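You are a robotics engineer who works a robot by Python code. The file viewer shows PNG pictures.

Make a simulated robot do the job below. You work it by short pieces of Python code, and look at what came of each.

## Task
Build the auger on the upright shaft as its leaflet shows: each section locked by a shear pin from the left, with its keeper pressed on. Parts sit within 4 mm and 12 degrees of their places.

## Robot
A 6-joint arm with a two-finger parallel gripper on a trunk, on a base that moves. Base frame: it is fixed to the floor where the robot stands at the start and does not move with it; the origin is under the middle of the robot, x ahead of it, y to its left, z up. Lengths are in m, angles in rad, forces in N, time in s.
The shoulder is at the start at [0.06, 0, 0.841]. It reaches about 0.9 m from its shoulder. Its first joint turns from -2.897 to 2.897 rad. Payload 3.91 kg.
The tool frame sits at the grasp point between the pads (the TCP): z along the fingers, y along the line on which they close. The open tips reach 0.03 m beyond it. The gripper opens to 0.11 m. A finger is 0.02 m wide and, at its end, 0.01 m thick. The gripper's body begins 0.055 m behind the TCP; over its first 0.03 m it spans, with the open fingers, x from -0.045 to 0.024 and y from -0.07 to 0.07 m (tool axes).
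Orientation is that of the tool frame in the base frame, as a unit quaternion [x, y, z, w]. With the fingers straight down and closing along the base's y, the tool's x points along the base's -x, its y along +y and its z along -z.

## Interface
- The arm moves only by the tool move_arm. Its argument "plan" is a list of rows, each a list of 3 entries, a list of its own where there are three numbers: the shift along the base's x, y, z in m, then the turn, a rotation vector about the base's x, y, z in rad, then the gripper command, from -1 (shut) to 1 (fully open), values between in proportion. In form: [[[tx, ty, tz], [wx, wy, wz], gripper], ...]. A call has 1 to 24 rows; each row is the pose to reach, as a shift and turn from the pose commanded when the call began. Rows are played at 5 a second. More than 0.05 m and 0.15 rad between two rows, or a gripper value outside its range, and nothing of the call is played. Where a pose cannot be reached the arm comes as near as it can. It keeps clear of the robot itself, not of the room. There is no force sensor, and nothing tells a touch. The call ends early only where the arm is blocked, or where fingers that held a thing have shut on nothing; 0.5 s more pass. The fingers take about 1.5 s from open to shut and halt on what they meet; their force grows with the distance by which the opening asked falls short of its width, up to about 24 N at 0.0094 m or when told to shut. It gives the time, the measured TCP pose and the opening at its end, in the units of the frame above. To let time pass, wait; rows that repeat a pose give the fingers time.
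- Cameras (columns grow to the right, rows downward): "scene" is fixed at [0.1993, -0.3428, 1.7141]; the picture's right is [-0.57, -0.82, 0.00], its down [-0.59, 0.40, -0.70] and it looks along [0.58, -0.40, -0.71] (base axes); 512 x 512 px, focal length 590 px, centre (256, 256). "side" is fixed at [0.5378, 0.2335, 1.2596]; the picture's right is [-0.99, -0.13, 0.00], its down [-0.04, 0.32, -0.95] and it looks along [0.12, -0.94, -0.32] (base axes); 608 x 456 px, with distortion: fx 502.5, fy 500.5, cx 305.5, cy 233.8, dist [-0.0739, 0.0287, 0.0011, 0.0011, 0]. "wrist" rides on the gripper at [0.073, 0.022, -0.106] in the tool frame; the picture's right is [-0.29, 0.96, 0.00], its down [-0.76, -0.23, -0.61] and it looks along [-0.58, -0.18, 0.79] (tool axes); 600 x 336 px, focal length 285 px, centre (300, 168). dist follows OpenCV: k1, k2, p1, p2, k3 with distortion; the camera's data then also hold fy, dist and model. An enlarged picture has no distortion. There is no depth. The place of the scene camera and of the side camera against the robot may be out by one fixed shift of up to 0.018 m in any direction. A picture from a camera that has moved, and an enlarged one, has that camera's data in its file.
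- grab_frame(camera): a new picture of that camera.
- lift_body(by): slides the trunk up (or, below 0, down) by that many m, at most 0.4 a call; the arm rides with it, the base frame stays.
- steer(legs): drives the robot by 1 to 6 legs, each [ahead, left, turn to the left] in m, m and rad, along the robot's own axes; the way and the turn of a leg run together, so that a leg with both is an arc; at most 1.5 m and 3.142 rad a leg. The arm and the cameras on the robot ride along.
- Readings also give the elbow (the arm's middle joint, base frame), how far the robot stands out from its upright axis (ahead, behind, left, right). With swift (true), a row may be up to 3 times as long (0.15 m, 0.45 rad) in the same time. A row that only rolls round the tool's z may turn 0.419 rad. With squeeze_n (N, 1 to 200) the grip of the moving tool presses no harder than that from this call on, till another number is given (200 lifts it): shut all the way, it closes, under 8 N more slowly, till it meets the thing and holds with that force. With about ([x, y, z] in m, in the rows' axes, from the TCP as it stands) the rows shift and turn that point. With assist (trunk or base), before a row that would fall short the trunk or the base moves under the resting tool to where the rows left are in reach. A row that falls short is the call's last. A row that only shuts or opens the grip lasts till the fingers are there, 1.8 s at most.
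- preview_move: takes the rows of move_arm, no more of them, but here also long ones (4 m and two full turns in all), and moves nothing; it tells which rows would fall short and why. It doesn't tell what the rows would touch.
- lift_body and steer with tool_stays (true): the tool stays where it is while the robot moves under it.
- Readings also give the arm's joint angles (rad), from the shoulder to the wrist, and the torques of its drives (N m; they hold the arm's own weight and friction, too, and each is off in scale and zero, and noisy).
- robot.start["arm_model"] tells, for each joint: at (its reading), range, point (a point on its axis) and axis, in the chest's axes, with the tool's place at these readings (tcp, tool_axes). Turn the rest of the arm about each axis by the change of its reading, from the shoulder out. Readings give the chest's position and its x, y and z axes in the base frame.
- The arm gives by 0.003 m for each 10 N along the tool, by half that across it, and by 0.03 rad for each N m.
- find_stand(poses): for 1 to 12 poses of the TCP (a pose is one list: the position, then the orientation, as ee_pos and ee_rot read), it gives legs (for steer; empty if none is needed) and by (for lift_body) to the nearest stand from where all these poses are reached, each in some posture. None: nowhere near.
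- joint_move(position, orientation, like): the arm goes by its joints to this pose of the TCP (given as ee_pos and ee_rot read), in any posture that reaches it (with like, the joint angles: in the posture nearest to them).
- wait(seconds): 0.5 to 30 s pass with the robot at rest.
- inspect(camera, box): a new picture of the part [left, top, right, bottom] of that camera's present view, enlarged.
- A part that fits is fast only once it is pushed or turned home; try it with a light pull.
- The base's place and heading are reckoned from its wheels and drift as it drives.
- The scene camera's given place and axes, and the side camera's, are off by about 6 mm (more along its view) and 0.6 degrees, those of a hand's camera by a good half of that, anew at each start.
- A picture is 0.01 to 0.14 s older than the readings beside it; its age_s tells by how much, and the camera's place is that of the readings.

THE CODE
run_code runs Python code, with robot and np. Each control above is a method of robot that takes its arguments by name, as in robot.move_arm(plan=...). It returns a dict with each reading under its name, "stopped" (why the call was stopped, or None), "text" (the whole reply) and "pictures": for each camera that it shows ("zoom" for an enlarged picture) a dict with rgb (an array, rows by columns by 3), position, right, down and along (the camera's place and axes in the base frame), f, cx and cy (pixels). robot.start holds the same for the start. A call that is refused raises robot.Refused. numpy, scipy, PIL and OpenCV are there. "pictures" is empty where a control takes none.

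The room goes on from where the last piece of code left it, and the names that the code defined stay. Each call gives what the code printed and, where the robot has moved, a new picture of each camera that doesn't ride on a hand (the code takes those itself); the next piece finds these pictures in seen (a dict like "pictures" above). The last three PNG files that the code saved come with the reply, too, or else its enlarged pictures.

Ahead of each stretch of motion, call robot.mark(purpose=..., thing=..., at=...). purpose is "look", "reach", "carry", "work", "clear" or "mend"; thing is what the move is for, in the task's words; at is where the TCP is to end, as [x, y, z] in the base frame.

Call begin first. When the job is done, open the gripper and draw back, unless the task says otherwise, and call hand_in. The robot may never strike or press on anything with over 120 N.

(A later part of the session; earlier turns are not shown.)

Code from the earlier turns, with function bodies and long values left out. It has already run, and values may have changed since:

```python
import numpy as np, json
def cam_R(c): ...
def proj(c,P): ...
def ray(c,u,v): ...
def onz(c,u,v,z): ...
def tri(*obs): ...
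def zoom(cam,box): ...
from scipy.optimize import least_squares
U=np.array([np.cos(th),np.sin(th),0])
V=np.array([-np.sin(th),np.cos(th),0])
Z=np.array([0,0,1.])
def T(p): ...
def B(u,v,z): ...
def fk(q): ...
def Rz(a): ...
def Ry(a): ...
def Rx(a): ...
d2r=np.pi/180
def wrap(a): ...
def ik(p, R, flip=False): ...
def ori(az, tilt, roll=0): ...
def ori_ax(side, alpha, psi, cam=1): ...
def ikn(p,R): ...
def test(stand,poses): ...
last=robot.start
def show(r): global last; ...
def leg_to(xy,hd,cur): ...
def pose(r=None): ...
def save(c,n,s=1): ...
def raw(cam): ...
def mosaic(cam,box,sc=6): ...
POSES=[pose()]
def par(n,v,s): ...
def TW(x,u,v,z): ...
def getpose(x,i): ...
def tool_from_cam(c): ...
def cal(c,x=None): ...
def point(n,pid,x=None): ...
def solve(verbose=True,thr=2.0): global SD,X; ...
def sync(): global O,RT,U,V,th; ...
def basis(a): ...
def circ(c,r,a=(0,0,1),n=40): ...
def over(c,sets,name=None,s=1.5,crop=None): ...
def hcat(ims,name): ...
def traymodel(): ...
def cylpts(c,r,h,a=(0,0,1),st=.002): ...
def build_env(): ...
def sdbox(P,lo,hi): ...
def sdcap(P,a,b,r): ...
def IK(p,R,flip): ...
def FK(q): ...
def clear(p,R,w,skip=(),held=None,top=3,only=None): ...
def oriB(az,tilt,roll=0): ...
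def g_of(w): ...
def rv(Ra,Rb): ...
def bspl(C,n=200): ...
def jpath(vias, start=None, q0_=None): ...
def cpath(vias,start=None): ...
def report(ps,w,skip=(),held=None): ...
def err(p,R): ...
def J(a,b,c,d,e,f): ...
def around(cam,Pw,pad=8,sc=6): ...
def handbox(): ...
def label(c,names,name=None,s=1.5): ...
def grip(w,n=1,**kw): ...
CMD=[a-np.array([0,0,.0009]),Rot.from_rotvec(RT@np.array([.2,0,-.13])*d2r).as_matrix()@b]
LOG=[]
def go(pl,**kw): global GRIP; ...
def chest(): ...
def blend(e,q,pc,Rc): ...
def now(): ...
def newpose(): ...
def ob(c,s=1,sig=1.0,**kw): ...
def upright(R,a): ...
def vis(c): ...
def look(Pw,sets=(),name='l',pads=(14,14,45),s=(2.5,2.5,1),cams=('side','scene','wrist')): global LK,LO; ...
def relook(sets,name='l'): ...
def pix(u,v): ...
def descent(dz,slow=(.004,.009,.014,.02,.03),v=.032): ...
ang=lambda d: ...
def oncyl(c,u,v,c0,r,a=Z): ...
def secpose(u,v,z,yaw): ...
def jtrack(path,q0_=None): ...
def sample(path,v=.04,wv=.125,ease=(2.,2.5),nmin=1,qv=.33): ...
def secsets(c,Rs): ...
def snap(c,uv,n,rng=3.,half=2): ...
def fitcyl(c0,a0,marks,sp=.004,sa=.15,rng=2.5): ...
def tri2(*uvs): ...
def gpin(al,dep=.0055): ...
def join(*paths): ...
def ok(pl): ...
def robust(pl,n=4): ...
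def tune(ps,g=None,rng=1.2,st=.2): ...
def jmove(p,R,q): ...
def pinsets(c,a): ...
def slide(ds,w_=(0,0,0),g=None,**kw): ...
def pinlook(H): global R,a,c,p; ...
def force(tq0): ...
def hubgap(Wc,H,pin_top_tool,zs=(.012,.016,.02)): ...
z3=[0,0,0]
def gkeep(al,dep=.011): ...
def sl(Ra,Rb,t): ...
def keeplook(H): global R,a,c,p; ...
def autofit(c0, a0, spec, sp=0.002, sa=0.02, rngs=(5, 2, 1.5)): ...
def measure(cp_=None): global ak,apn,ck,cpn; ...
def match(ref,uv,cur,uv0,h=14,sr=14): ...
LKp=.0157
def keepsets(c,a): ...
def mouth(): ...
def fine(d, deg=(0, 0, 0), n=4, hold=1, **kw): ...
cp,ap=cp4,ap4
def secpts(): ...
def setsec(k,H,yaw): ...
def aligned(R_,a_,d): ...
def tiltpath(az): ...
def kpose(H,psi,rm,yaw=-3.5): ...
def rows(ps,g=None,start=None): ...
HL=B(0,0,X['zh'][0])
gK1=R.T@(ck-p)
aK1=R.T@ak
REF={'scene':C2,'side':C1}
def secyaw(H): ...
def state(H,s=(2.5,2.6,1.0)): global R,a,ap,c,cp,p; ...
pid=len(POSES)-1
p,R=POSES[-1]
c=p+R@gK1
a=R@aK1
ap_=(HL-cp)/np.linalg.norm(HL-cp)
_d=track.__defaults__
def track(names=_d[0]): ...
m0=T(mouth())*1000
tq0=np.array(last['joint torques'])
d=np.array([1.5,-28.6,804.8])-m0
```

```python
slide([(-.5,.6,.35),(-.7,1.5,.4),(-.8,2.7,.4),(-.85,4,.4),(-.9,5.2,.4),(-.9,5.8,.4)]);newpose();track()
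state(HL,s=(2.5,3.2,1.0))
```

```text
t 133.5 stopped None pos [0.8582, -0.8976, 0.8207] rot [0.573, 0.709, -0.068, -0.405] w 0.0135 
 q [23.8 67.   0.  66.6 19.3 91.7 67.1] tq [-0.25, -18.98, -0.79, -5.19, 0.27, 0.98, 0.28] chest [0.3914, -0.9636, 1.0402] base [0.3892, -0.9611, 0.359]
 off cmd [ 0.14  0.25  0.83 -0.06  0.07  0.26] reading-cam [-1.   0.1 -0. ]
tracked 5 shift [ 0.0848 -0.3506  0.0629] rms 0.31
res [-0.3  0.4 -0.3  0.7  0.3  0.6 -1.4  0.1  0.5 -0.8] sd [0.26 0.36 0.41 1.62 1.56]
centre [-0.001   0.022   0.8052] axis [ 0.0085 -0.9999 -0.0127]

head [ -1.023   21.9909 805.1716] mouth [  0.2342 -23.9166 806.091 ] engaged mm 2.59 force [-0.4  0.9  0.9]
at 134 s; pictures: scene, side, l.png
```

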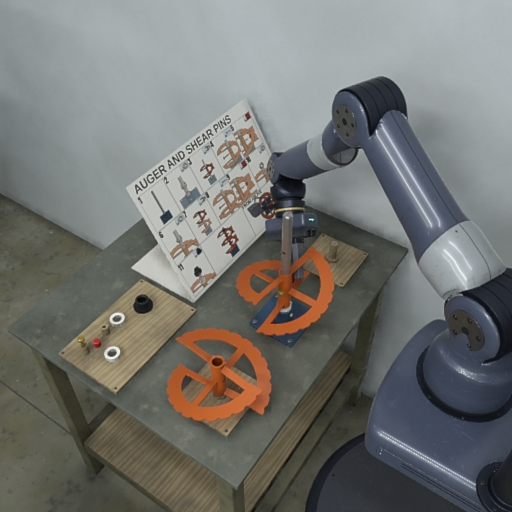

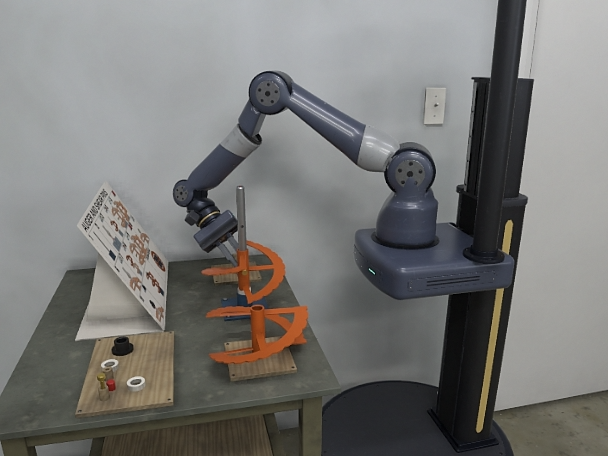

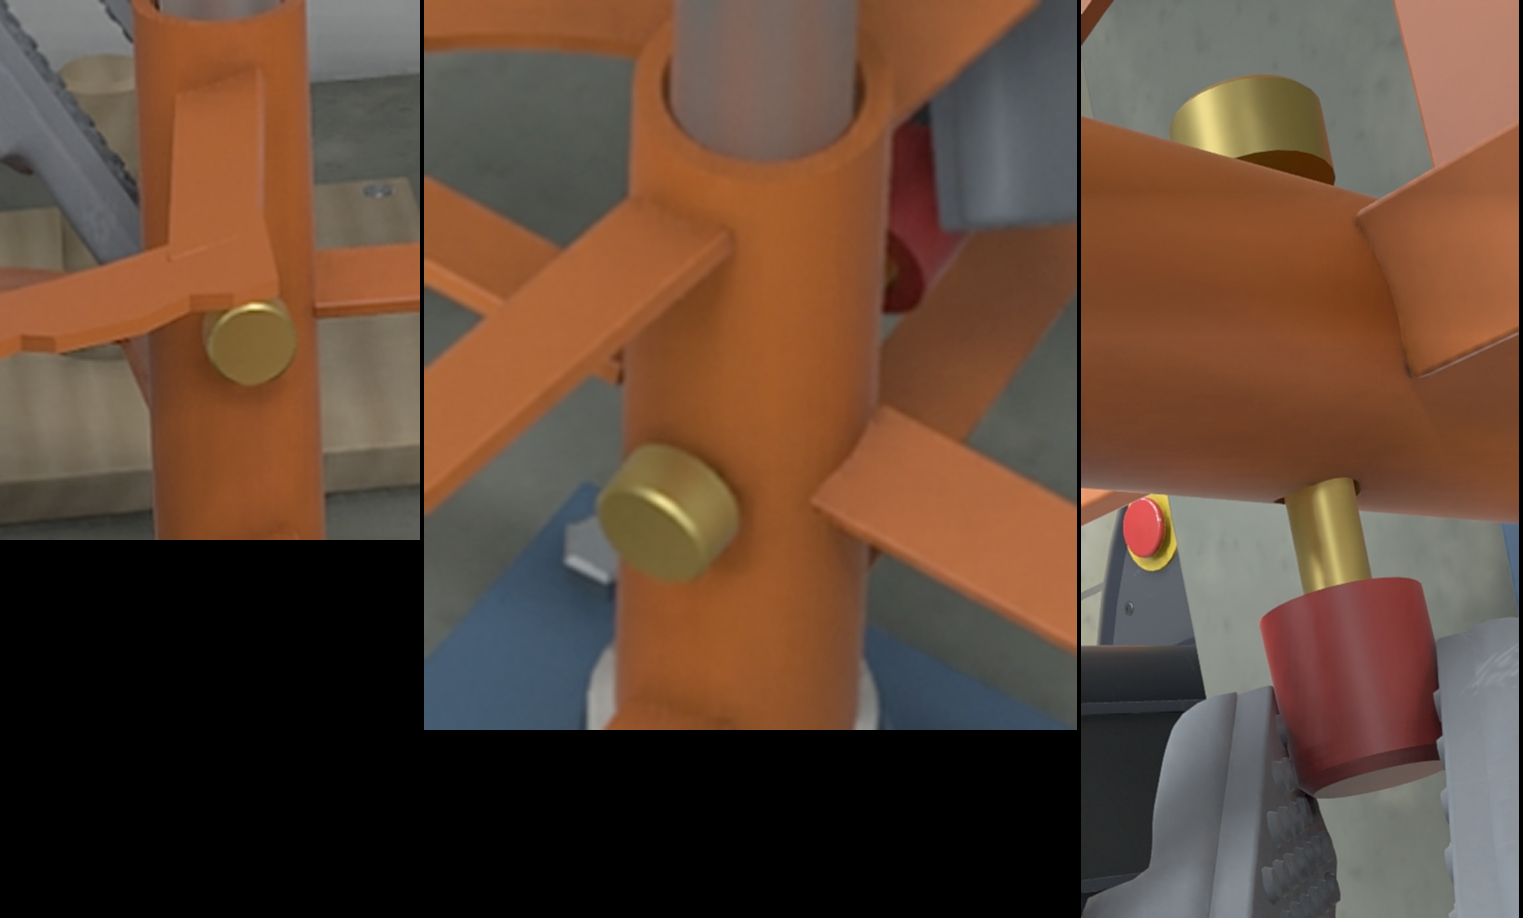

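```python
slide([(0,.8,-.1),(0,2,-.2),(0,3.3,-.2),(0,4.5,-.2),(0,5,-.2)]);newpose();track()
state(HL,s=(2.5,3.2,1.0))
```

```text
t 134.7 stopped None pos [0.8576, -0.8941, 0.8193] rot [0.573, 0.709, -0.069, -0.405] w 0.0135 
 q [23.4 66.8  0.  67.2 19.6 91.2 67.3] tq [0.03, -18.82, -0.8, -5.6, 0.26, 1.02, 0.27] chest [0.3914, -0.9636, 1.0402] base [0.3892, -0.9611, 0.359]
 off cmd [-0.22 -0.4   0.41  0.    0.12  0.29] reading-cam [ 0.  -0.7 -0.8]
tracked 5 shift [-0.1833 -0.2699  0.2736] rms 0.23
res [-0.   0.1 -0.1  0.6  0.3  0.4 -0.3 -0.3  0.5 -0.4] sd [0.26 0.33 0.39 1.6  1.52]
centre [-0.0009  0.0219  0.805 ] axis [ 0.0016 -1.     -0.0028]

head [ -0.9457  21.8684 804.9549] mouth [ -0.4185 -19.4757 805.7171] engaged mm 7.16 force [0.1 0.2 0.4]
at 135 s; pictures: scene, side, l.png
```

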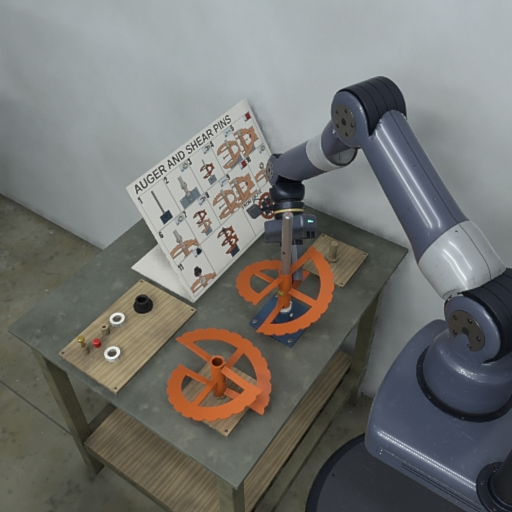

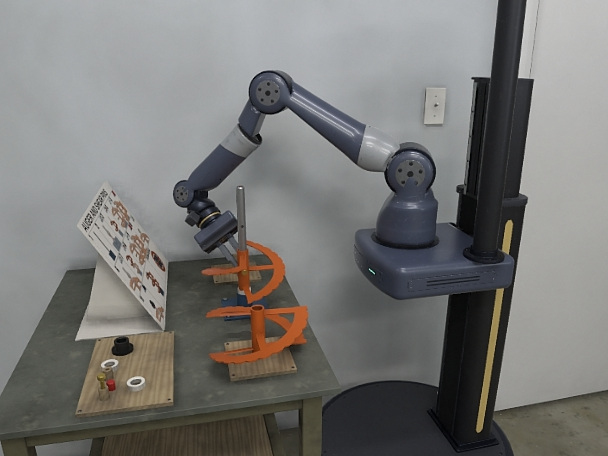

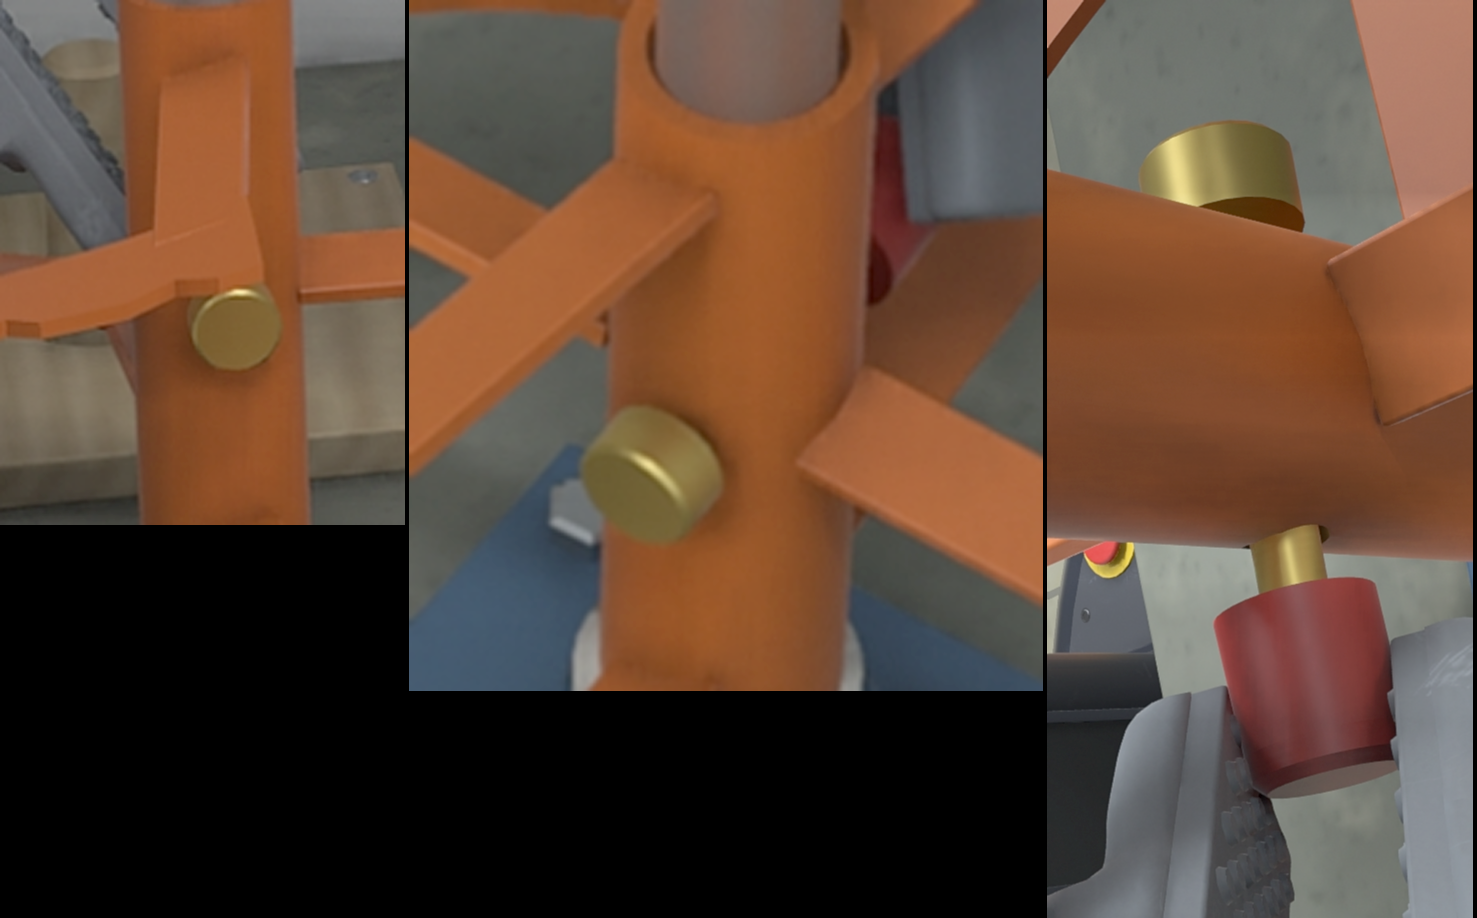

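```python
slide([(0,.8,-.05),(0,2,-.1),(0,3.3,-.1),(0,4.5,-.1),(0,5.3,-.1)]);newpose();track()
state(HL,s=(2.5,3.2,1.0))
```

```text
t 135.9 stopped None pos [0.8563, -0.8873, 0.8194] rot [0.573, 0.709, -0.069, -0.405] w 0.0135 
 q [22.7 66.7  0.  67.5 20.1 90.8 67.6] tq [-0.29, -18.93, -0.66, -5.17, 0.3, 0.99, 0.29] chest [0.3914, -0.9636, 1.0402] base [0.3892, -0.9611, 0.359]
 off cmd [ 0.95  0.65  0.33 -0.03  0.07  0.3 ] reading-cam [ 0.  -0.2 -0.5]
tracked 5 shift [-0.0645 -0.5972 -0.0013] rms 0.37
res [-1.5  0.5 -0.2  0.3 -0.5  0.  -0.2 -0.2  0.5 -0.7] sd [0.29 0.33 0.4  1.62 1.54]
centre [-0.0014  0.0249  0.8053] axis [-0.0032 -0.9998 -0.021 ]

head [ -1.4002  24.9086 805.3379] mouth [  0.8719 -13.4661 805.2394] engaged mm 10.13 force [-0.4  1.1  0.8]
at 136 s; pictures: scene, side, l.png
```

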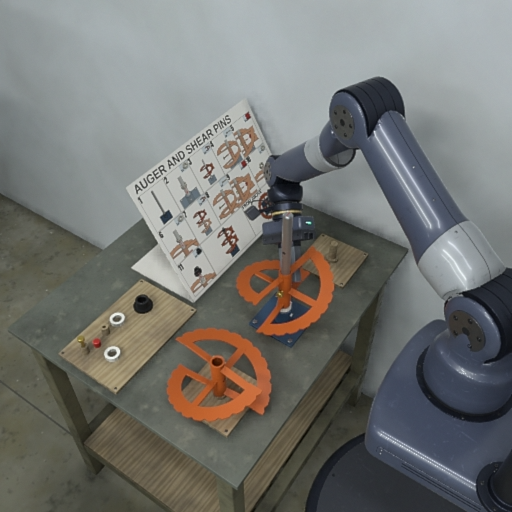

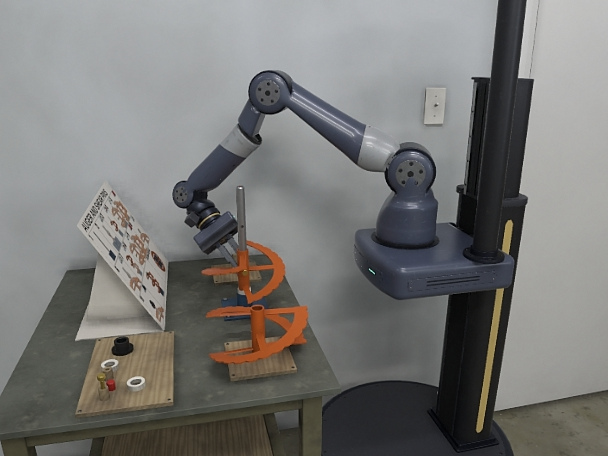

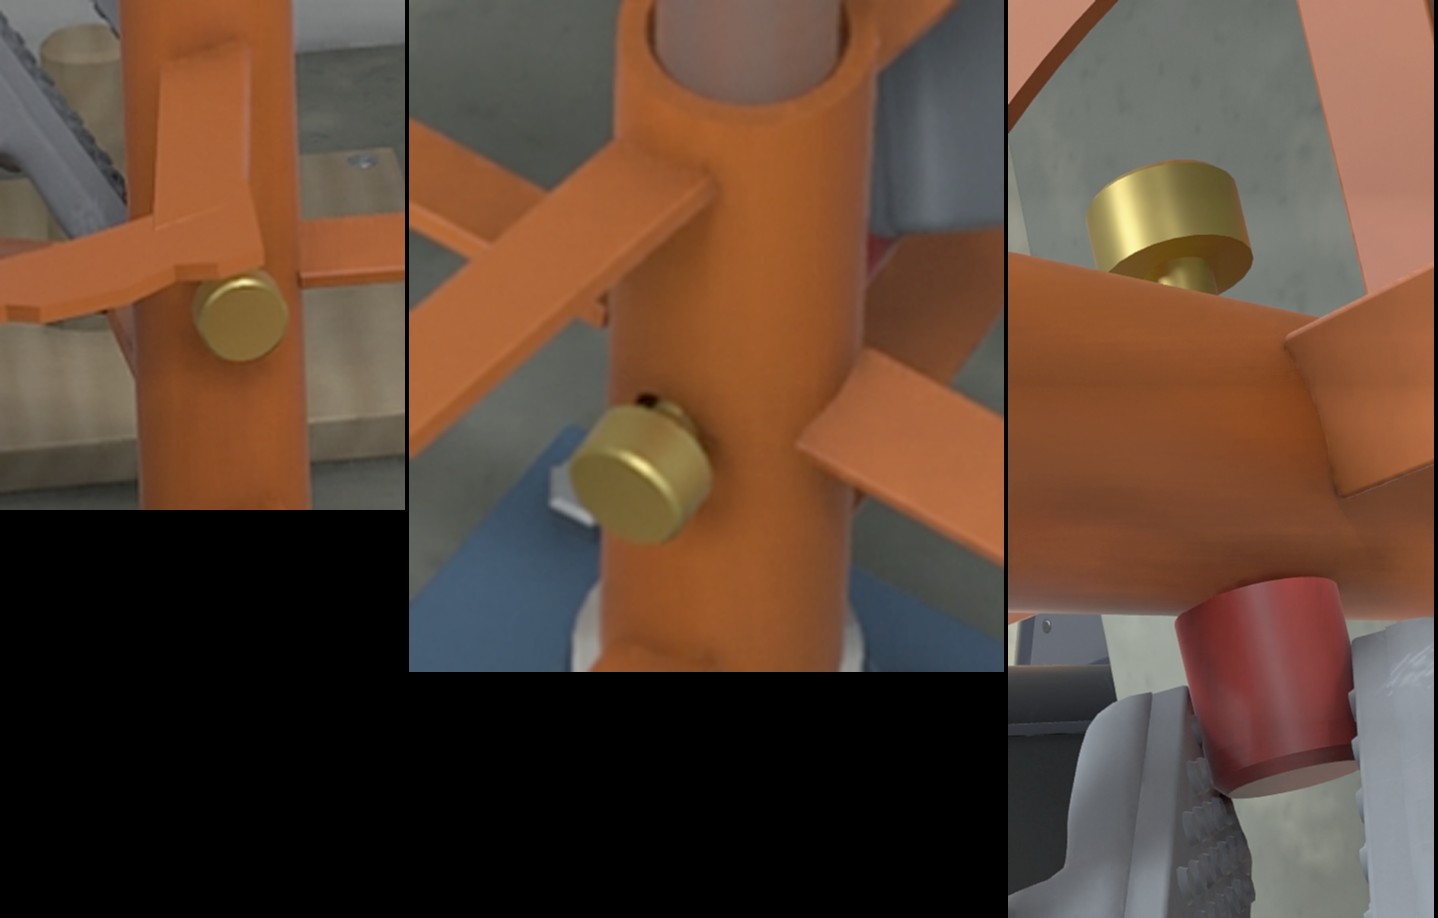

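```python
setsec('sec1',HL,-2)
for tilt in(35,40,45,50,55,60):
    R_=oriB(0,tilt);p_=HL-.0025*V-R_@[0,0,.021]
    print(tilt,[clear(p_,R_,w,only=['sec1','shaft'],top=3) for w in(.053,.068)],[None if IK(p_,R_,f) is None else np.round(IK(p_,R_,f)/d2r) for f in(0,1)])
print(np.round(np.array(last['joint angles'])/d2r))
```

```text
35 [[(-0.8, 'shaft', 'body'), (0.3, 'sec1', 'finger'), (10.5, 'sec1', 'tip')], [(-0.8, 'shaft', 'body'), (-0.4, 'sec1', 'finger'), (17.9, 'sec1', 'tip')]] [array([  11.,   43.,    0.,  125.,  165.,   24., -175.]), array([ 11.,  43.,   0., 125., -15., -24.,   5.])]
40 [[(3.5, 'sec1', 'finger'), (6.6, 'shaft', 'body'), (10.5, 'sec1', 'tip')], [(2.7, 'sec1', 'finger'), (6.6, 'shaft', 'body'), (17.5, 'sec1', 'tip')]] [array([  12.,   46.,    0.,  128.,  167.,   34., -178.]), array([ 12.,  46.,   0., 128., -13., -34.,   2.])]
45 [[(6.5, 'sec1', 'finger'), (10.5, 'sec1', 'tip'), (14.2, 'shaft', 'tip')], [(5.8, 'sec1', 'finger'), (14.2, 'shaft', 'body'), (15.5, 'sec1', 'body')]] [array([  12.,   49.,    0.,  129.,  167.,   43., -179.]), array([ 12.,  49.,   0., 129., -13., -43.,   1.])]
50 [[(8.8, 'sec1', 'finger'), (9.9, 'sec1', 'body'), (10.5, 'sec1', 'tip')], [(3.4, 'sec1', 'finger'), (9.9, 'sec1', 'body'), (17.4, 'sec1', 'tip')]] [array([ 13.,  53.,   0., 131., 168.,  53., 179.]), array([ 13.,  53.,   0., 131., -12., -53.,  -1.])]
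55 [[(4.1, 'sec1', 'body'), (5.2, 'sec1', 'finger'), (10.5, 'sec1', 'tip')], [(0.7, 'sec1', 'finger'), (4.1, 'sec1', 'body'), (17.8, 'sec1', 'tip')]] [array([ 14.,  57.,   0., 131., 167.,  63., 178.]), array([ 14.,  57.,   0., 131., -13., -63.,  -2.])]
60 [[(-0.8, 'sec1', 'body'), (1.3, 'sec1', 'finger'), (10.5, 'sec1', 'tip')], [(-2.1, 'sec1', 'finger'), (-0.8, 'sec1', 'body'), (18.0, 'sec1', 'tip')]] [array([ 15.,  62.,   0., 131., 167.,  73., 177.]), array([ 15.,  62.,   0., 131., -13., -73.,  -3.])]
[23. 67.  0. 67. 20. 91. 68.]
at 136 s; pictures: none, as the robot has not moved
```

```python
Rq=oriB(1.5,46);pq=HL-.002*V-Rq@[0,0,.0205]
p,R=CMD[0].copy(),CMD[1].copy();ex=(p-.04*R[:,2]+.001*U,R)
path=join(cpath([ex],tuple(CMD)),jpath([(p-.085*R[:,2]+.01*Z,R,0),J(36,40,88,8,62,58),J(33,22,124,-8,8,28),(pq-.135*Rq[:,2]-.015*V+.01*Z,sl(Rq,oriB(-10,20),.2),1),(pq-.07*Rq[:,2],Rq,1),(pq-.025*Rq[:,2],Rq,1)],ex))
ps=sample(path,wv=.147,v=.04,ease=(3,4));report(ps[:5],.021);report(ps[5:],.068);pl=rows(ps,start=tuple(CMD));print(len(ps),robust(pl))
```

```text
[ 0.017 -0.05   0.826] [23 67  0 66 20 92 68] [(-2.0, 'sec1', 'finger'), (7.4, 'pin1', 'tip')]
[ 0.029 -0.063  0.842] [24 67  0 62 19 96 69] [(3.0, 'sec1', 'tip'), (26.8, 'pin1', 'tip')]
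[ 0.04  -0.086  0.868] [26 65  0 59 18 98 69] [(9.6, 'sec1', 'tip'), (53.7, 'shaft', 'tip')]
[ 0.032 -0.113  0.882] [28 59  0 64 16 92 66] [(16.0, 'sec1', 'tip'), (80.2, 'shaft', 'tip')]
[ 0.018 -0.134  0.888] [30 54  0 71 13 83 63] [(23.8, 'sec1', 'tip'), (90.7, 'wall', 'wrist')]
[ 0.001 -0.15   0.89 ] [32 48  0 78 11 73 60] [(44.8, 'sec1', 'tip'), (93.9, 'wall', 'wrist')]
[-0.016 -0.162  0.892] [33 44  0 85  8 64 56] [(52.3, 'sec1', 'tip'), (81.4, 'shaft', 'cam')]
[-0.031 -0.17   0.893] [34 39  0 92  5 55 52] [(58.3, 'sec1', 'tip'), (71.4, 'shaft', 'cam')]
[-0.045 -0.175  0.894] [34 36  0 98  3 46 48] [(61.8, 'sec1', 'tip'), (67.3, 'shaft', 'cam')]
[-0.056 -0.176  0.896] [ 34  32   0 104   0  38  44] [(62.5, 'sec1', 'tip'), (70.4, 'shaft', 'cam')]
[-0.065 -0.173  0.898] [ 34  30   0 109  -3  30  41] [(61.1, 'sec1', 'tip'), (79.7, 'shaft', 'cam')]
[-0.073 -0.169  0.9  ] [ 33  27   0 114  -6  23  37] [(57.8, 'sec1', 'tip'), (93.0, 'shaft', 'cam')]
[-0.079 -0.161  0.903] [ 33  25   0 119  -9  16  34] [(53.6, 'sec1', 'tip'), (105.5, 'shaft', 'body')]
[-0.083 -0.151  0.906] [ 32  23   0 123 -13  10  32] [(49.5, 'sec1', 'tip'), (102.7, 'shaft', 'body')]
[-0.087 -0.138  0.91 ] [ 31  21   0 127 -17   4  30] [(47.2, 'sec1', 'tip'), (100.3, 'shaft', 'body')]
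[-0.089 -0.121  0.912] [ 30  20   0 130 -22  -2  28] [(48.6, 'sec1', 'tip'), (91.0, 'shaft', 'body')]
[-0.09  -0.101  0.913] [ 29  19   0 134 -26  -8  26] [(52.7, 'sec1', 'tip'), (76.3, 'shaft', 'finger')]
[-0.09  -0.077  0.912] [ 27  19   0 136 -30 -14  24] [(57.3, 'sec1', 'tip'), (58.4, 'shaft', 'tip')]
[-0.089 -0.051  0.909] [ 25  20   0 139 -33 -20  21] [(46.8, 'shaft', 'tip'), (51.5, 'sec1', 'tip')]
[-0.082 -0.021  0.898] [ 22  25   0 140 -31 -29  15] [(38.3, 'sec1', 'tip'), (44.7, 'shaft', 'tip')]
[-0.062 -0.005  0.874] [ 18  35   0 139 -23 -39   6] [(15.5, 'sec1', 'tip'), (36.3, 'shaft', 'tip')]
[-0.047 -0.004  0.853] [ 16  41   0 136 -19 -43   2] [(4.8, 'sec1', 'tip'), (27.0, 'shaft', 'tip')]
[-0.037 -0.003  0.841] [ 15  45   0 134 -17 -45   1] [(5.9, 'sec1', 'finger'), (18.9, 'pin1', 'tip')]
[-0.033 -0.003  0.837] [ 15  46   0 133 -16 -45   0] [(5.8, 'sec1', 'finger'), (14.1, 'pin1', 'tip')]
24 5
at 136 s; pictures: scene, side
```

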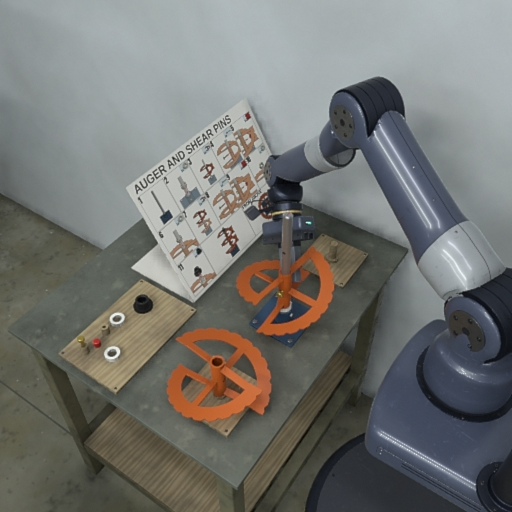

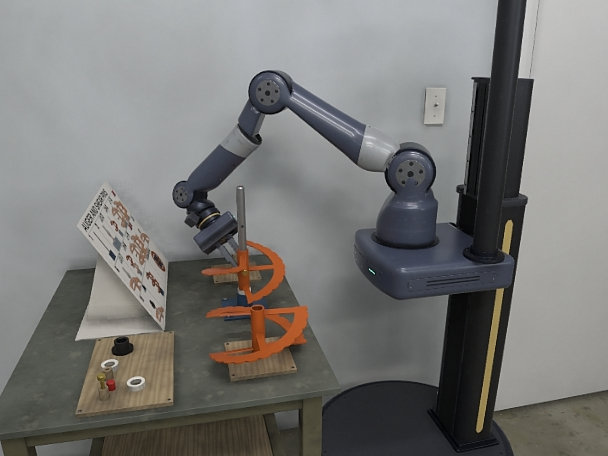

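```python
pre=pq-.058*Rq[:,2]-.003*Z
path=join(cpath([ex],tuple(CMD)),jpath([(p-.085*R[:,2]+.01*Z,R,0),J(35,40,88,8,62,58),J(32,22,124,-8,8,28),(pq-.125*Rq[:,2]-.015*V+.005*Z,sl(Rq,oriB(-10,20),.15),1),(pre,Rq,1)],ex))
ps=sample(path,wv=.147,v=.04,ease=(3,4));print(min(clear(*a_,.07)[0] for a_ in ps[5:]),len(ps))
g0=g_of(.020);gs=np.interp(np.arange(len(ps)),[3,12],[g0,g_of(.070)]);pl=rows(ps,start=tuple(CMD))
for r_,g_ in zip(pl,gs): r_[2]=float(g_)
assert robust(pl,2)==3
robot.mark(purpose='clear',thing='first keeper',at=ex[0].tolist())
grip(.020)
robot.mark(purpose='reach',thing='first shear pin and keeper',at=pq.tolist())
go(pl);p,R=newpose()
look([HL+.03*V,HL-.03*V],pinsets(HL+.0249*V,-V)+keepsets(HL-.0292*V,V),s=(2.5,2.5,1.2),pads=(10,8,30))
```

```text
(7.7, 'sec1', 'tip') 23
t 136.7 stopped None pos [0.8556, -0.8889, 0.8182] rot [0.577, 0.706, -0.067, -0.405] w 0.0198 
 q [22.9 66.7  0.  67.6 20.3 90.7 67.8] tq [-0.1, -18.68, -0.72, -5.53, 0.27, 0.89, 0.25] chest [0.3914, -0.9635, 1.0403] base [0.3892, -0.9611, 0.359]
 off cmd [ 0.41 -0.31 -0.29 -0.01  0.1  -0.26] reading-cam [-0.7 -0.5 -1.1]
t 141.7 stopped None pos [0.7769, -0.873, 0.8556] rot [-0.172, 0.904, 0.076, 0.385] w 0.0698 
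 q [ 16.3  41.1   0.  137.7 -17.9 -45.    0.8] tq [0.32, -10.57, -0.59, -0.32, -0.11, -1.23, 0.31] chest [0.3907, -0.9634, 1.0402] base [0.3892, -0.9611, 0.359]
 off cmd [ 0.79  1.29 -0.81  0.23 -0.1  -0.22] reading-cam [-1.1  0.1 -0.3]
at 142 s; pictures: scene, side, l.png
```

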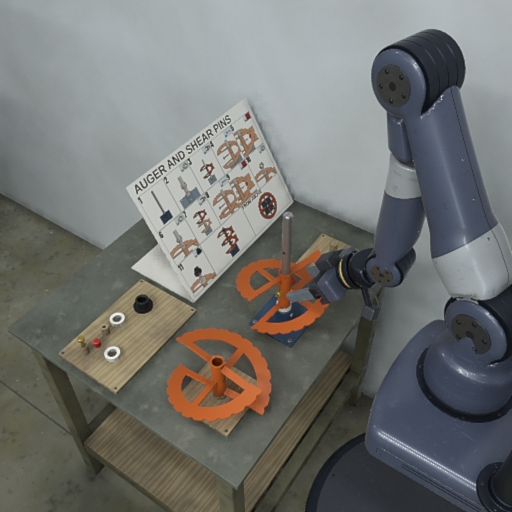

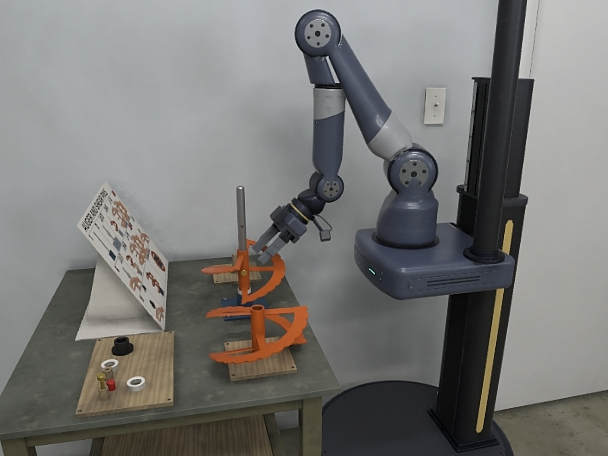

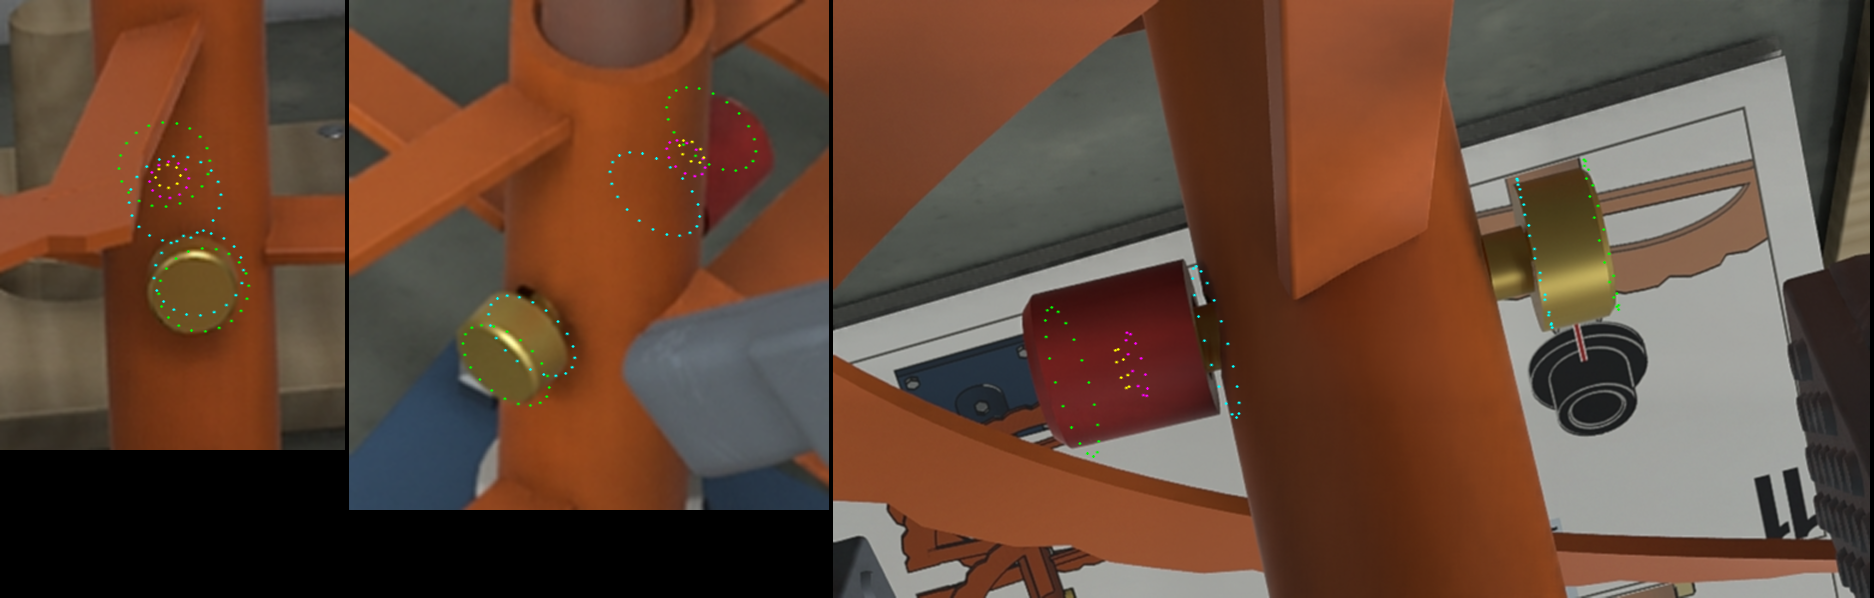

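```python
sy=secyaw(HL);print(sy);setsec('sec1',HL,sy[0])
cp,ap=autofit(HL+.0249*V+.001*U,-V,[('side',.007,.0006,[180,225,270,315,0]),('scene',.007,.0006,[180,225,270]),('scene',.007,.007,[100,-10])],sa=.04)
ck,ak=fitcyl(HL-.031*V-.002*U,V,[((.00735,None),[(1060,289),(1160,266),(1100,440),(1195,419),(740,200)]),((.00735,LKp),[(1186,275),(1213,395)]),((.00735,.001),[(745,108),(768,140)])],sp=.003,sa=.05,rng=3)
for az in(-4,-2,0,4):
    R_=oriB(az,46);p_=HL-.003*V-R_@[0,0,.0205]
    print(az,[clear(p_-d*R_[:,2]-.05*d*Z,R_,.07,only=['sec1','shaft'],top=1) for d in(0,.02,.04)])
```

```text
(np.float64(-10.01), 0.96)
res [-0.4  0.2 -0.   0.5  0.2  1.3 -1.4 -0.1  0.3 -0.3] sd [0.26 0.36 0.39 2.15 2.05]
centre [0.0015 0.0252 0.8055] axis [-0.0064 -0.9976 -0.0689]

res [-0.3  1.3  1.4  0.1  0.5  1.3 -2.6 -0.5 -0.6] sd [0.76 0.15 0.33 3.3  1.41]
centre [-0.0028 -0.0305  0.8045] axis [0.1005 0.9947 0.0221]
-4 [[(3.5, 'sec1', 'finger')], [(3.3, 'sec1', 'finger')], [(2.9, 'sec1', 'finger')]]
-2 [[(2.2, 'sec1', 'finger')], [(2.9, 'sec1', 'finger')], [(2.4, 'sec1', 'finger')]]
0 [[(0.8, 'sec1', 'finger')], [(1.5, 'sec1', 'finger')], [(1.9, 'sec1', 'finger')]]
4 [[(-1.4, 'sec1', 'finger')], [(-0.9, 'sec1', 'finger')], [(0.9, 'sec1', 'finger')]]
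at 142 s; pictures: 973_zoom.png
```

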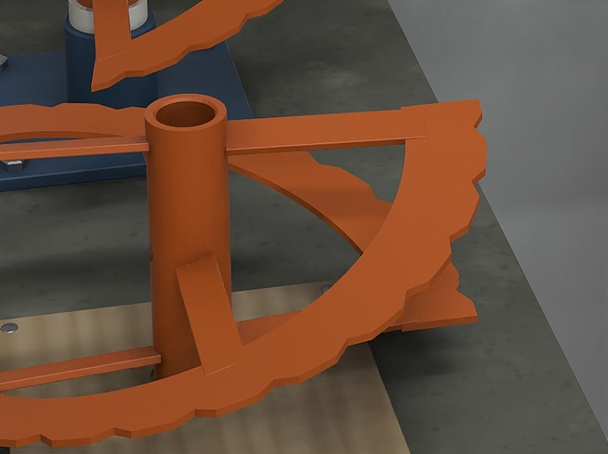

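```python
def qpose(H,az,dv,tilt=48): R_=oriB(az,tilt);return H+dv*(Rz(az*d2r)@V)-R_@[0,0,.0205],R_
pq,Rq=qpose(HL,-3,-.003)
ps=sample(cpath([(pq-.03*Rq[:,2]-.002*Z,Rq),(pq,Rq)],tuple(CMD)),v=.016,ease=(2,3));report(ps,.07,skip=['pin1'])
assert min(clear(*a_,.07,['pin1'])[0][0] for a_ in ps)>1.5
go(rows(ps,start=tuple(CMD)));p,R=newpose();tq0=np.array(last['joint torques'])
print('pad centre',T(p+R@[0,0,.0205])*1000)
assert np.abs(LOG[-1][:3]).max()<2.5
robot.mark(purpose='work',thing='first keeper (press on)',at=pq.tolist())
go([[z3,z3,-1]],squeeze_n=200);p,R=newpose();print(force(tq0),T(p+R@[0,0,.0205])*1000)
look([HL+.03*V,HL-.03*V],[],s=(2.5,2.5,1.2),pads=(10,8,30),cams=('side','wrist'))
```

```text
[-0.052 -0.003  0.853] [ 16  42   0 137 -16 -46   0] [(4.2, 'sec1', 'tip'), (30.9, 'shaft', 'tip')]
[-0.043 -0.002  0.844] [ 14  45   0 136 -12 -48   0] [(1.5, 'sec1', 'finger'), (25.5, 'shaft', 'tip')]
[-0.033 -0.002  0.834] [ 12  48   0 134  -9 -49   0] [(1.8, 'sec1', 'finger'), (22.3, 'shaft', 'tip')]
[-0.023 -0.002  0.826] [ 11  50   0 132  -8 -50   0] [(1.9, 'sec1', 'finger'), (22.1, 'shaft', 'tip')]
[-0.018 -0.002  0.821] [ 11  51   0 131  -8 -50   0] [(2.2, 'sec1', 'finger'), (20.6, 'shaft', 'body')]
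[-0.015 -0.002  0.819] [ 11  51   0 130  -7 -50   0] [(2.3, 'sec1', 'finger'), (18.4, 'shaft', 'body')]
Traceback (most recent call last):
  File "code118", line 4, in <module>
    assert min(clear(*a_,.07,['pin1'])[0][0] for a_ in ps)>1.5
           ^^^^^^^^^^^^^^^^^^^^^^^^^^^^^^^^^^^^^^^^^^^^^^^^^^^
AssertionError
at 142 s; pictures: none, as the robot has not moved
```

```python
for w in(.064,.067):
  for tilt in(42,44,45,46,47):
    for dv in(-.003,-.001):
        p_,R_=qpose(HL,-3.5,dv,tilt);print(w,tilt,dv,[clear(p_-d*R_[:,2],R_,w,only=['sec1','shaft'],top=1)[0] for d in(0,.02,.04)])
```

```text
0.064 42 -0.003 [(1.1, 'sec1', 'finger'), (1.1, 'sec1', 'finger'), (2.3, 'sec1', 'tip')]
0.064 42 -0.001 [(1.4, 'sec1', 'finger'), (1.4, 'sec1', 'finger'), (2.6, 'sec1', 'tip')]
0.064 44 -0.003 [(2.4, 'sec1', 'finger'), (2.4, 'sec1', 'finger'), (3.6, 'sec1', 'tip')]
0.064 44 -0.001 [(2.7, 'sec1', 'finger'), (2.7, 'sec1', 'finger'), (3.9, 'sec1', 'tip')]
0.064 45 -0.003 [(3.0, 'sec1', 'finger'), (3.0, 'sec1', 'finger'), (4.2, 'sec1', 'tip')]
0.064 45 -0.001 [(3.3, 'sec1', 'finger'), (3.3, 'sec1', 'finger'), (4.5, 'sec1', 'tip')]
0.064 46 -0.003 [(3.7, 'sec1', 'finger'), (3.7, 'sec1', 'finger'), (4.9, 'sec1', 'tip')]
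0.064 46 -0.001 [(3.9, 'sec1', 'finger'), (3.9, 'sec1', 'finger'), (5.1, 'sec1', 'tip')]
0.064 47 -0.003 [(4.3, 'sec1', 'finger'), (4.3, 'sec1', 'finger'), (5.4, 'sec1', 'finger')]
0.064 47 -0.001 [(4.6, 'sec1', 'finger'), (4.6, 'sec1', 'finger'), (5.8, 'sec1', 'tip')]
0.067 42 -0.003 [(0.8, 'sec1', 'finger'), (0.8, 'sec1', 'finger'), (2.1, 'sec1', 'tip')]
0.067 42 -0.001 [(1.1, 'sec1', 'finger'), (1.1, 'sec1', 'finger'), (2.4, 'sec1', 'tip')]
0.067 44 -0.003 [(2.2, 'sec1', 'finger'), (2.2, 'sec1', 'finger'), (3.4, 'sec1', 'tip')]
0.067 44 -0.001 [(2.4, 'sec1', 'finger'), (2.4, 'sec1', 'finger'), (3.7, 'sec1', 'tip')]
0.067 45 -0.003 [(2.8, 'sec1', 'finger'), (2.8, 'sec1', 'finger'), (4.0, 'sec1', 'tip')]
0.067 45 -0.001 [(3.1, 'sec1', 'finger'), (3.1, 'sec1', 'finger'), (4.3, 'sec1', 'tip')]
0.067 46 -0.003 [(3.5, 'sec1', 'finger'), (3.5, 'sec1', 'finger'), (4.7, 'sec1', 'tip')]
0.067 46 -0.001 [(3.8, 'sec1', 'finger'), (3.8, 'sec1', 'finger'), (5.0, 'sec1', 'tip')]
0.067 47 -0.003 [(4.1, 'sec1', 'finger'), (4.1, 'sec1', 'finger'), (4.5, 'sec1', 'finger')]
0.067 47 -0.001 [(4.4, 'sec1', 'finger'), (4.4, 'sec1', 'finger'), (5.6, 'sec1', 'tip')]
at 142 s; pictures: none, as the robot has not moved
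```

```python
qpose.__defaults__=(46.5,)
pq,Rq=qpose(HL,-3.5,-.003)
ps=sample(cpath([(pq-.03*Rq[:,2]-.001*Z,Rq),(pq,Rq)],tuple(CMD)),v=.016,ease=(2,3))
assert min(clear(*a_,.066,['pin1'])[0][0] for a_ in ps)>3
go(rows(ps,g_of(.066),start=tuple(CMD)));p,R=newpose();tq0=np.array(last['joint torques'])
print('pad centre',T(p+R@[0,0,.0205])*1000)
assert np.abs(LOG[-1][:3]).max()<2.5
robot.mark(purpose='work',thing='first keeper (press on)',at=pq.tolist())
go([[z3,z3,-1]],squeeze_n=200);p,R=newpose();print(force(tq0),T(p+R@[0,0,.0205])*1000)
look([HL+.03*V,HL-.03*V],[],s=(2.5,2.5,1.2),pads=(10,8,30),cams=('side','wrist'))
```

```text
t 143.2 stopped None pos [0.817, -0.8602, 0.8179] rot [-0.134, 0.908, 0.06, 0.391] w 0.0658 
 q [ 10.8  50.4   0.  129.8  -7.3 -46.8   0.2] tq [-0.23, -12.39, -0.8, 0.13, 0.01, -1.13, 0.26] chest [0.3909, -0.9633, 1.0402] base [0.3892, -0.9611, 0.359]
 off cmd [ 0.54 -1.38 -0.77  0.21 -0.1   0.05] reading-cam [-0.2 -0.6 -0.6]
pad centre [  0.3841  -4.3101 804.395 ]
t 148.4 stopped None pos [0.8168, -0.8608, 0.8205] rot [-0.136, 0.908, 0.06, 0.391] w 0.0516 
 q [ 11.   50.3   0.  129.9  -7.5 -46.9   0.2] tq [0.03, -11.13, -0.75, 1.33, 0.02, -0.41, 0.27] chest [0.3908, -0.9633, 1.0403] base [0.3892, -0.9611, 0.359]
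 off cmd [ 0.34 -2.    0.57  0.16 -0.17  0.1 ] reading-cam [-0.4 -0.5  0.7]
[-2.  -0.3 -2.1] [  0.2032  -4.9289 805.7501]
at 150 s; pictures: scene, side, l.png
```

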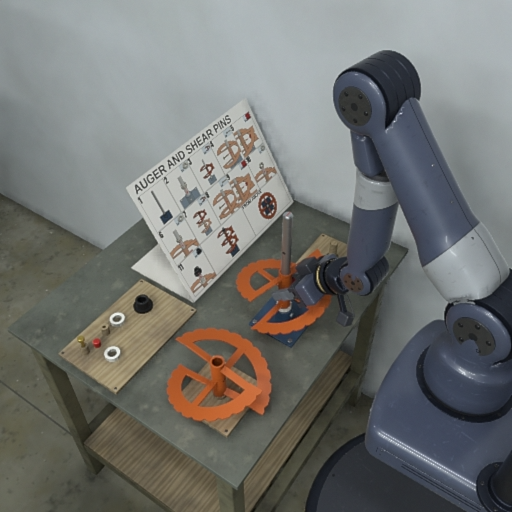

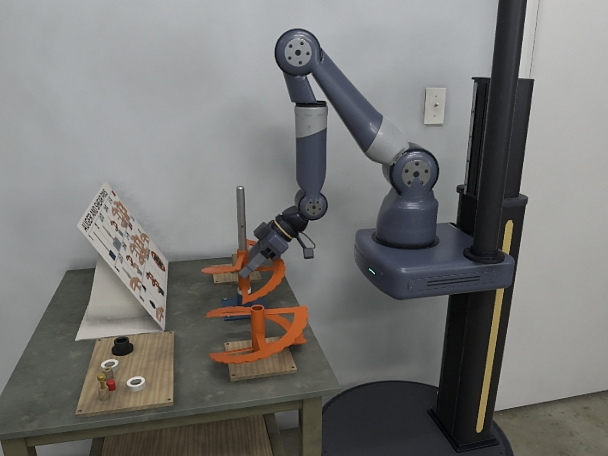

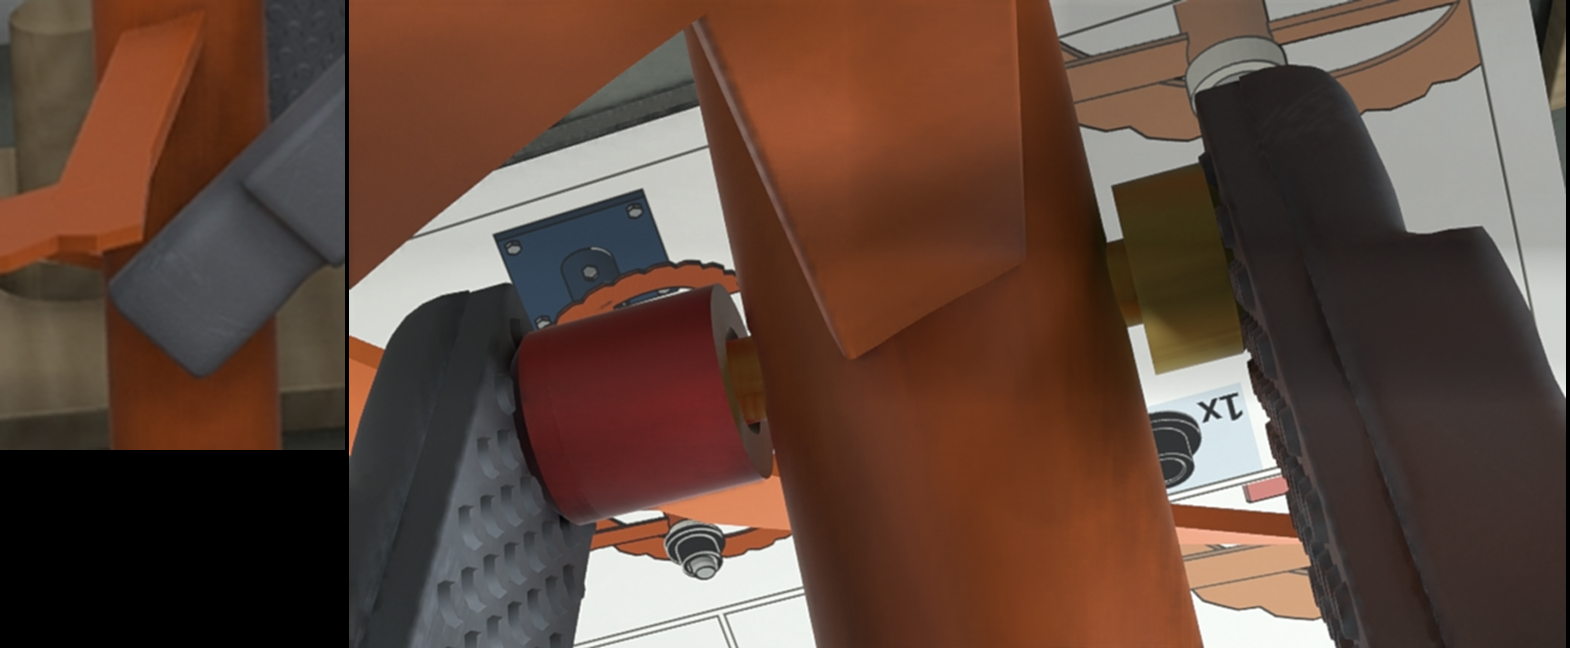

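```python
tq0=np.array(last['joint torques'])
ps=[qpose(HL,az,dv) for az,dv in[(-2,-.0033),(1,-.0037),(3.8,-.004),(5,-.004),(4.5,-.004),(2,-.0055),(0,-.0075),(0,-.0095),(0,-.0105)]]
robot.mark(purpose='work',thing='first shear pin (press home)',at=qpose(HL,0,-.0065)[0].tolist())
go(rows(ps,start=tuple(CMD)));p,R=newpose();print(force(tq0),T(p+R@[0,0,.0205])*1000,secyaw(HL))
look([HL+.03*V,HL-.03*V],[],s=(2.5,2.5,1.2),pads=(10,8,30),cams=('side','wrist'))
```

```text
t 151.5 stopped None pos [0.8172, -0.8636, 0.8193] rot [-0.162, 0.904, 0.071, 0.389] w 0.0517 
 q [ 14.1  50.    0.  129.4 -14.5 -45.9   0.6] tq [2.8, -11.61, -0.81, -0.09, 1.35, -0.17, 0.24] chest [0.3907, -0.9627, 1.0403] base [0.3892, -0.961, 0.359]
 off cmd [0.17 3.29 0.39 0.22 0.04 0.21] reading-cam [-1.  -0.1 -0.3]
[ 1.3 -7.4 -0.9] [  0.1615  -7.0983 805.5201] (np.float64(-0.8), 1.0)
at 153 s; pictures: scene, side, l.png
```

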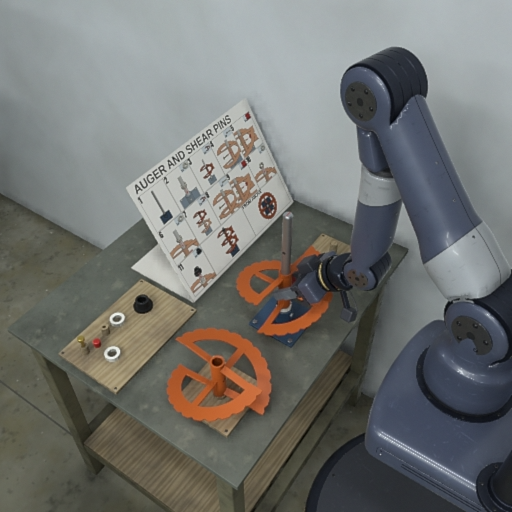

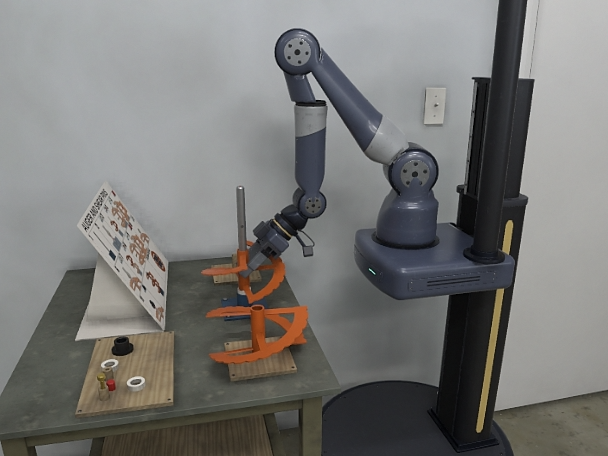

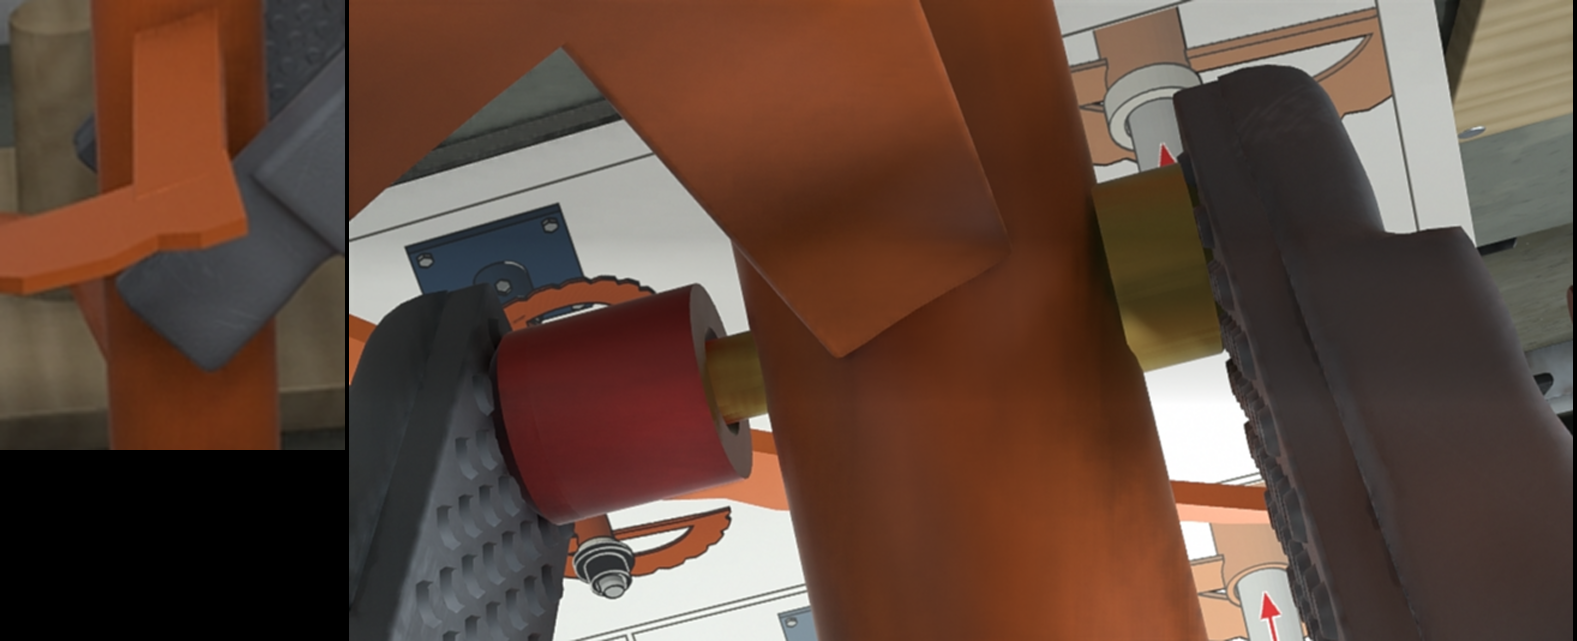

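```python
slide([(0,1.5,0),(0,3.5,0),(0,4.7,0),(0,5.1,0)]);p,R=newpose();print(force(tq0),T(p+R@[0,0,.0205])*1000,secyaw(HL))
look([HL+.03*V,HL-.03*V],[],s=(2.5,2.5,1.2),pads=(10,8,30),cams=('side','wrist'))
```

```text
t 155.7 stopped None pos [0.817, -0.8635, 0.8194] rot [-0.162, 0.905, 0.071, 0.386] w 0.0516 
 q [ 13.5  49.9   0.  129.4 -13.5 -45.7   0.4] tq [-0.48, -12.13, -0.79, -0.56, -0.02, -0.87, 0.24] chest [0.3907, -0.9636, 1.0403] base [0.3892, -0.9613, 0.359]
 off cmd [ 0.48 -1.05  0.66  0.14  0.19 -0.17] reading-cam [-1.5 -0.7 -0.5]
[4.  0.6 0.1] [  0.4501  -6.4653 805.7515] (np.float64(-0.4), 1.0)
at 157 s; pictures: scene, side, l.png
```

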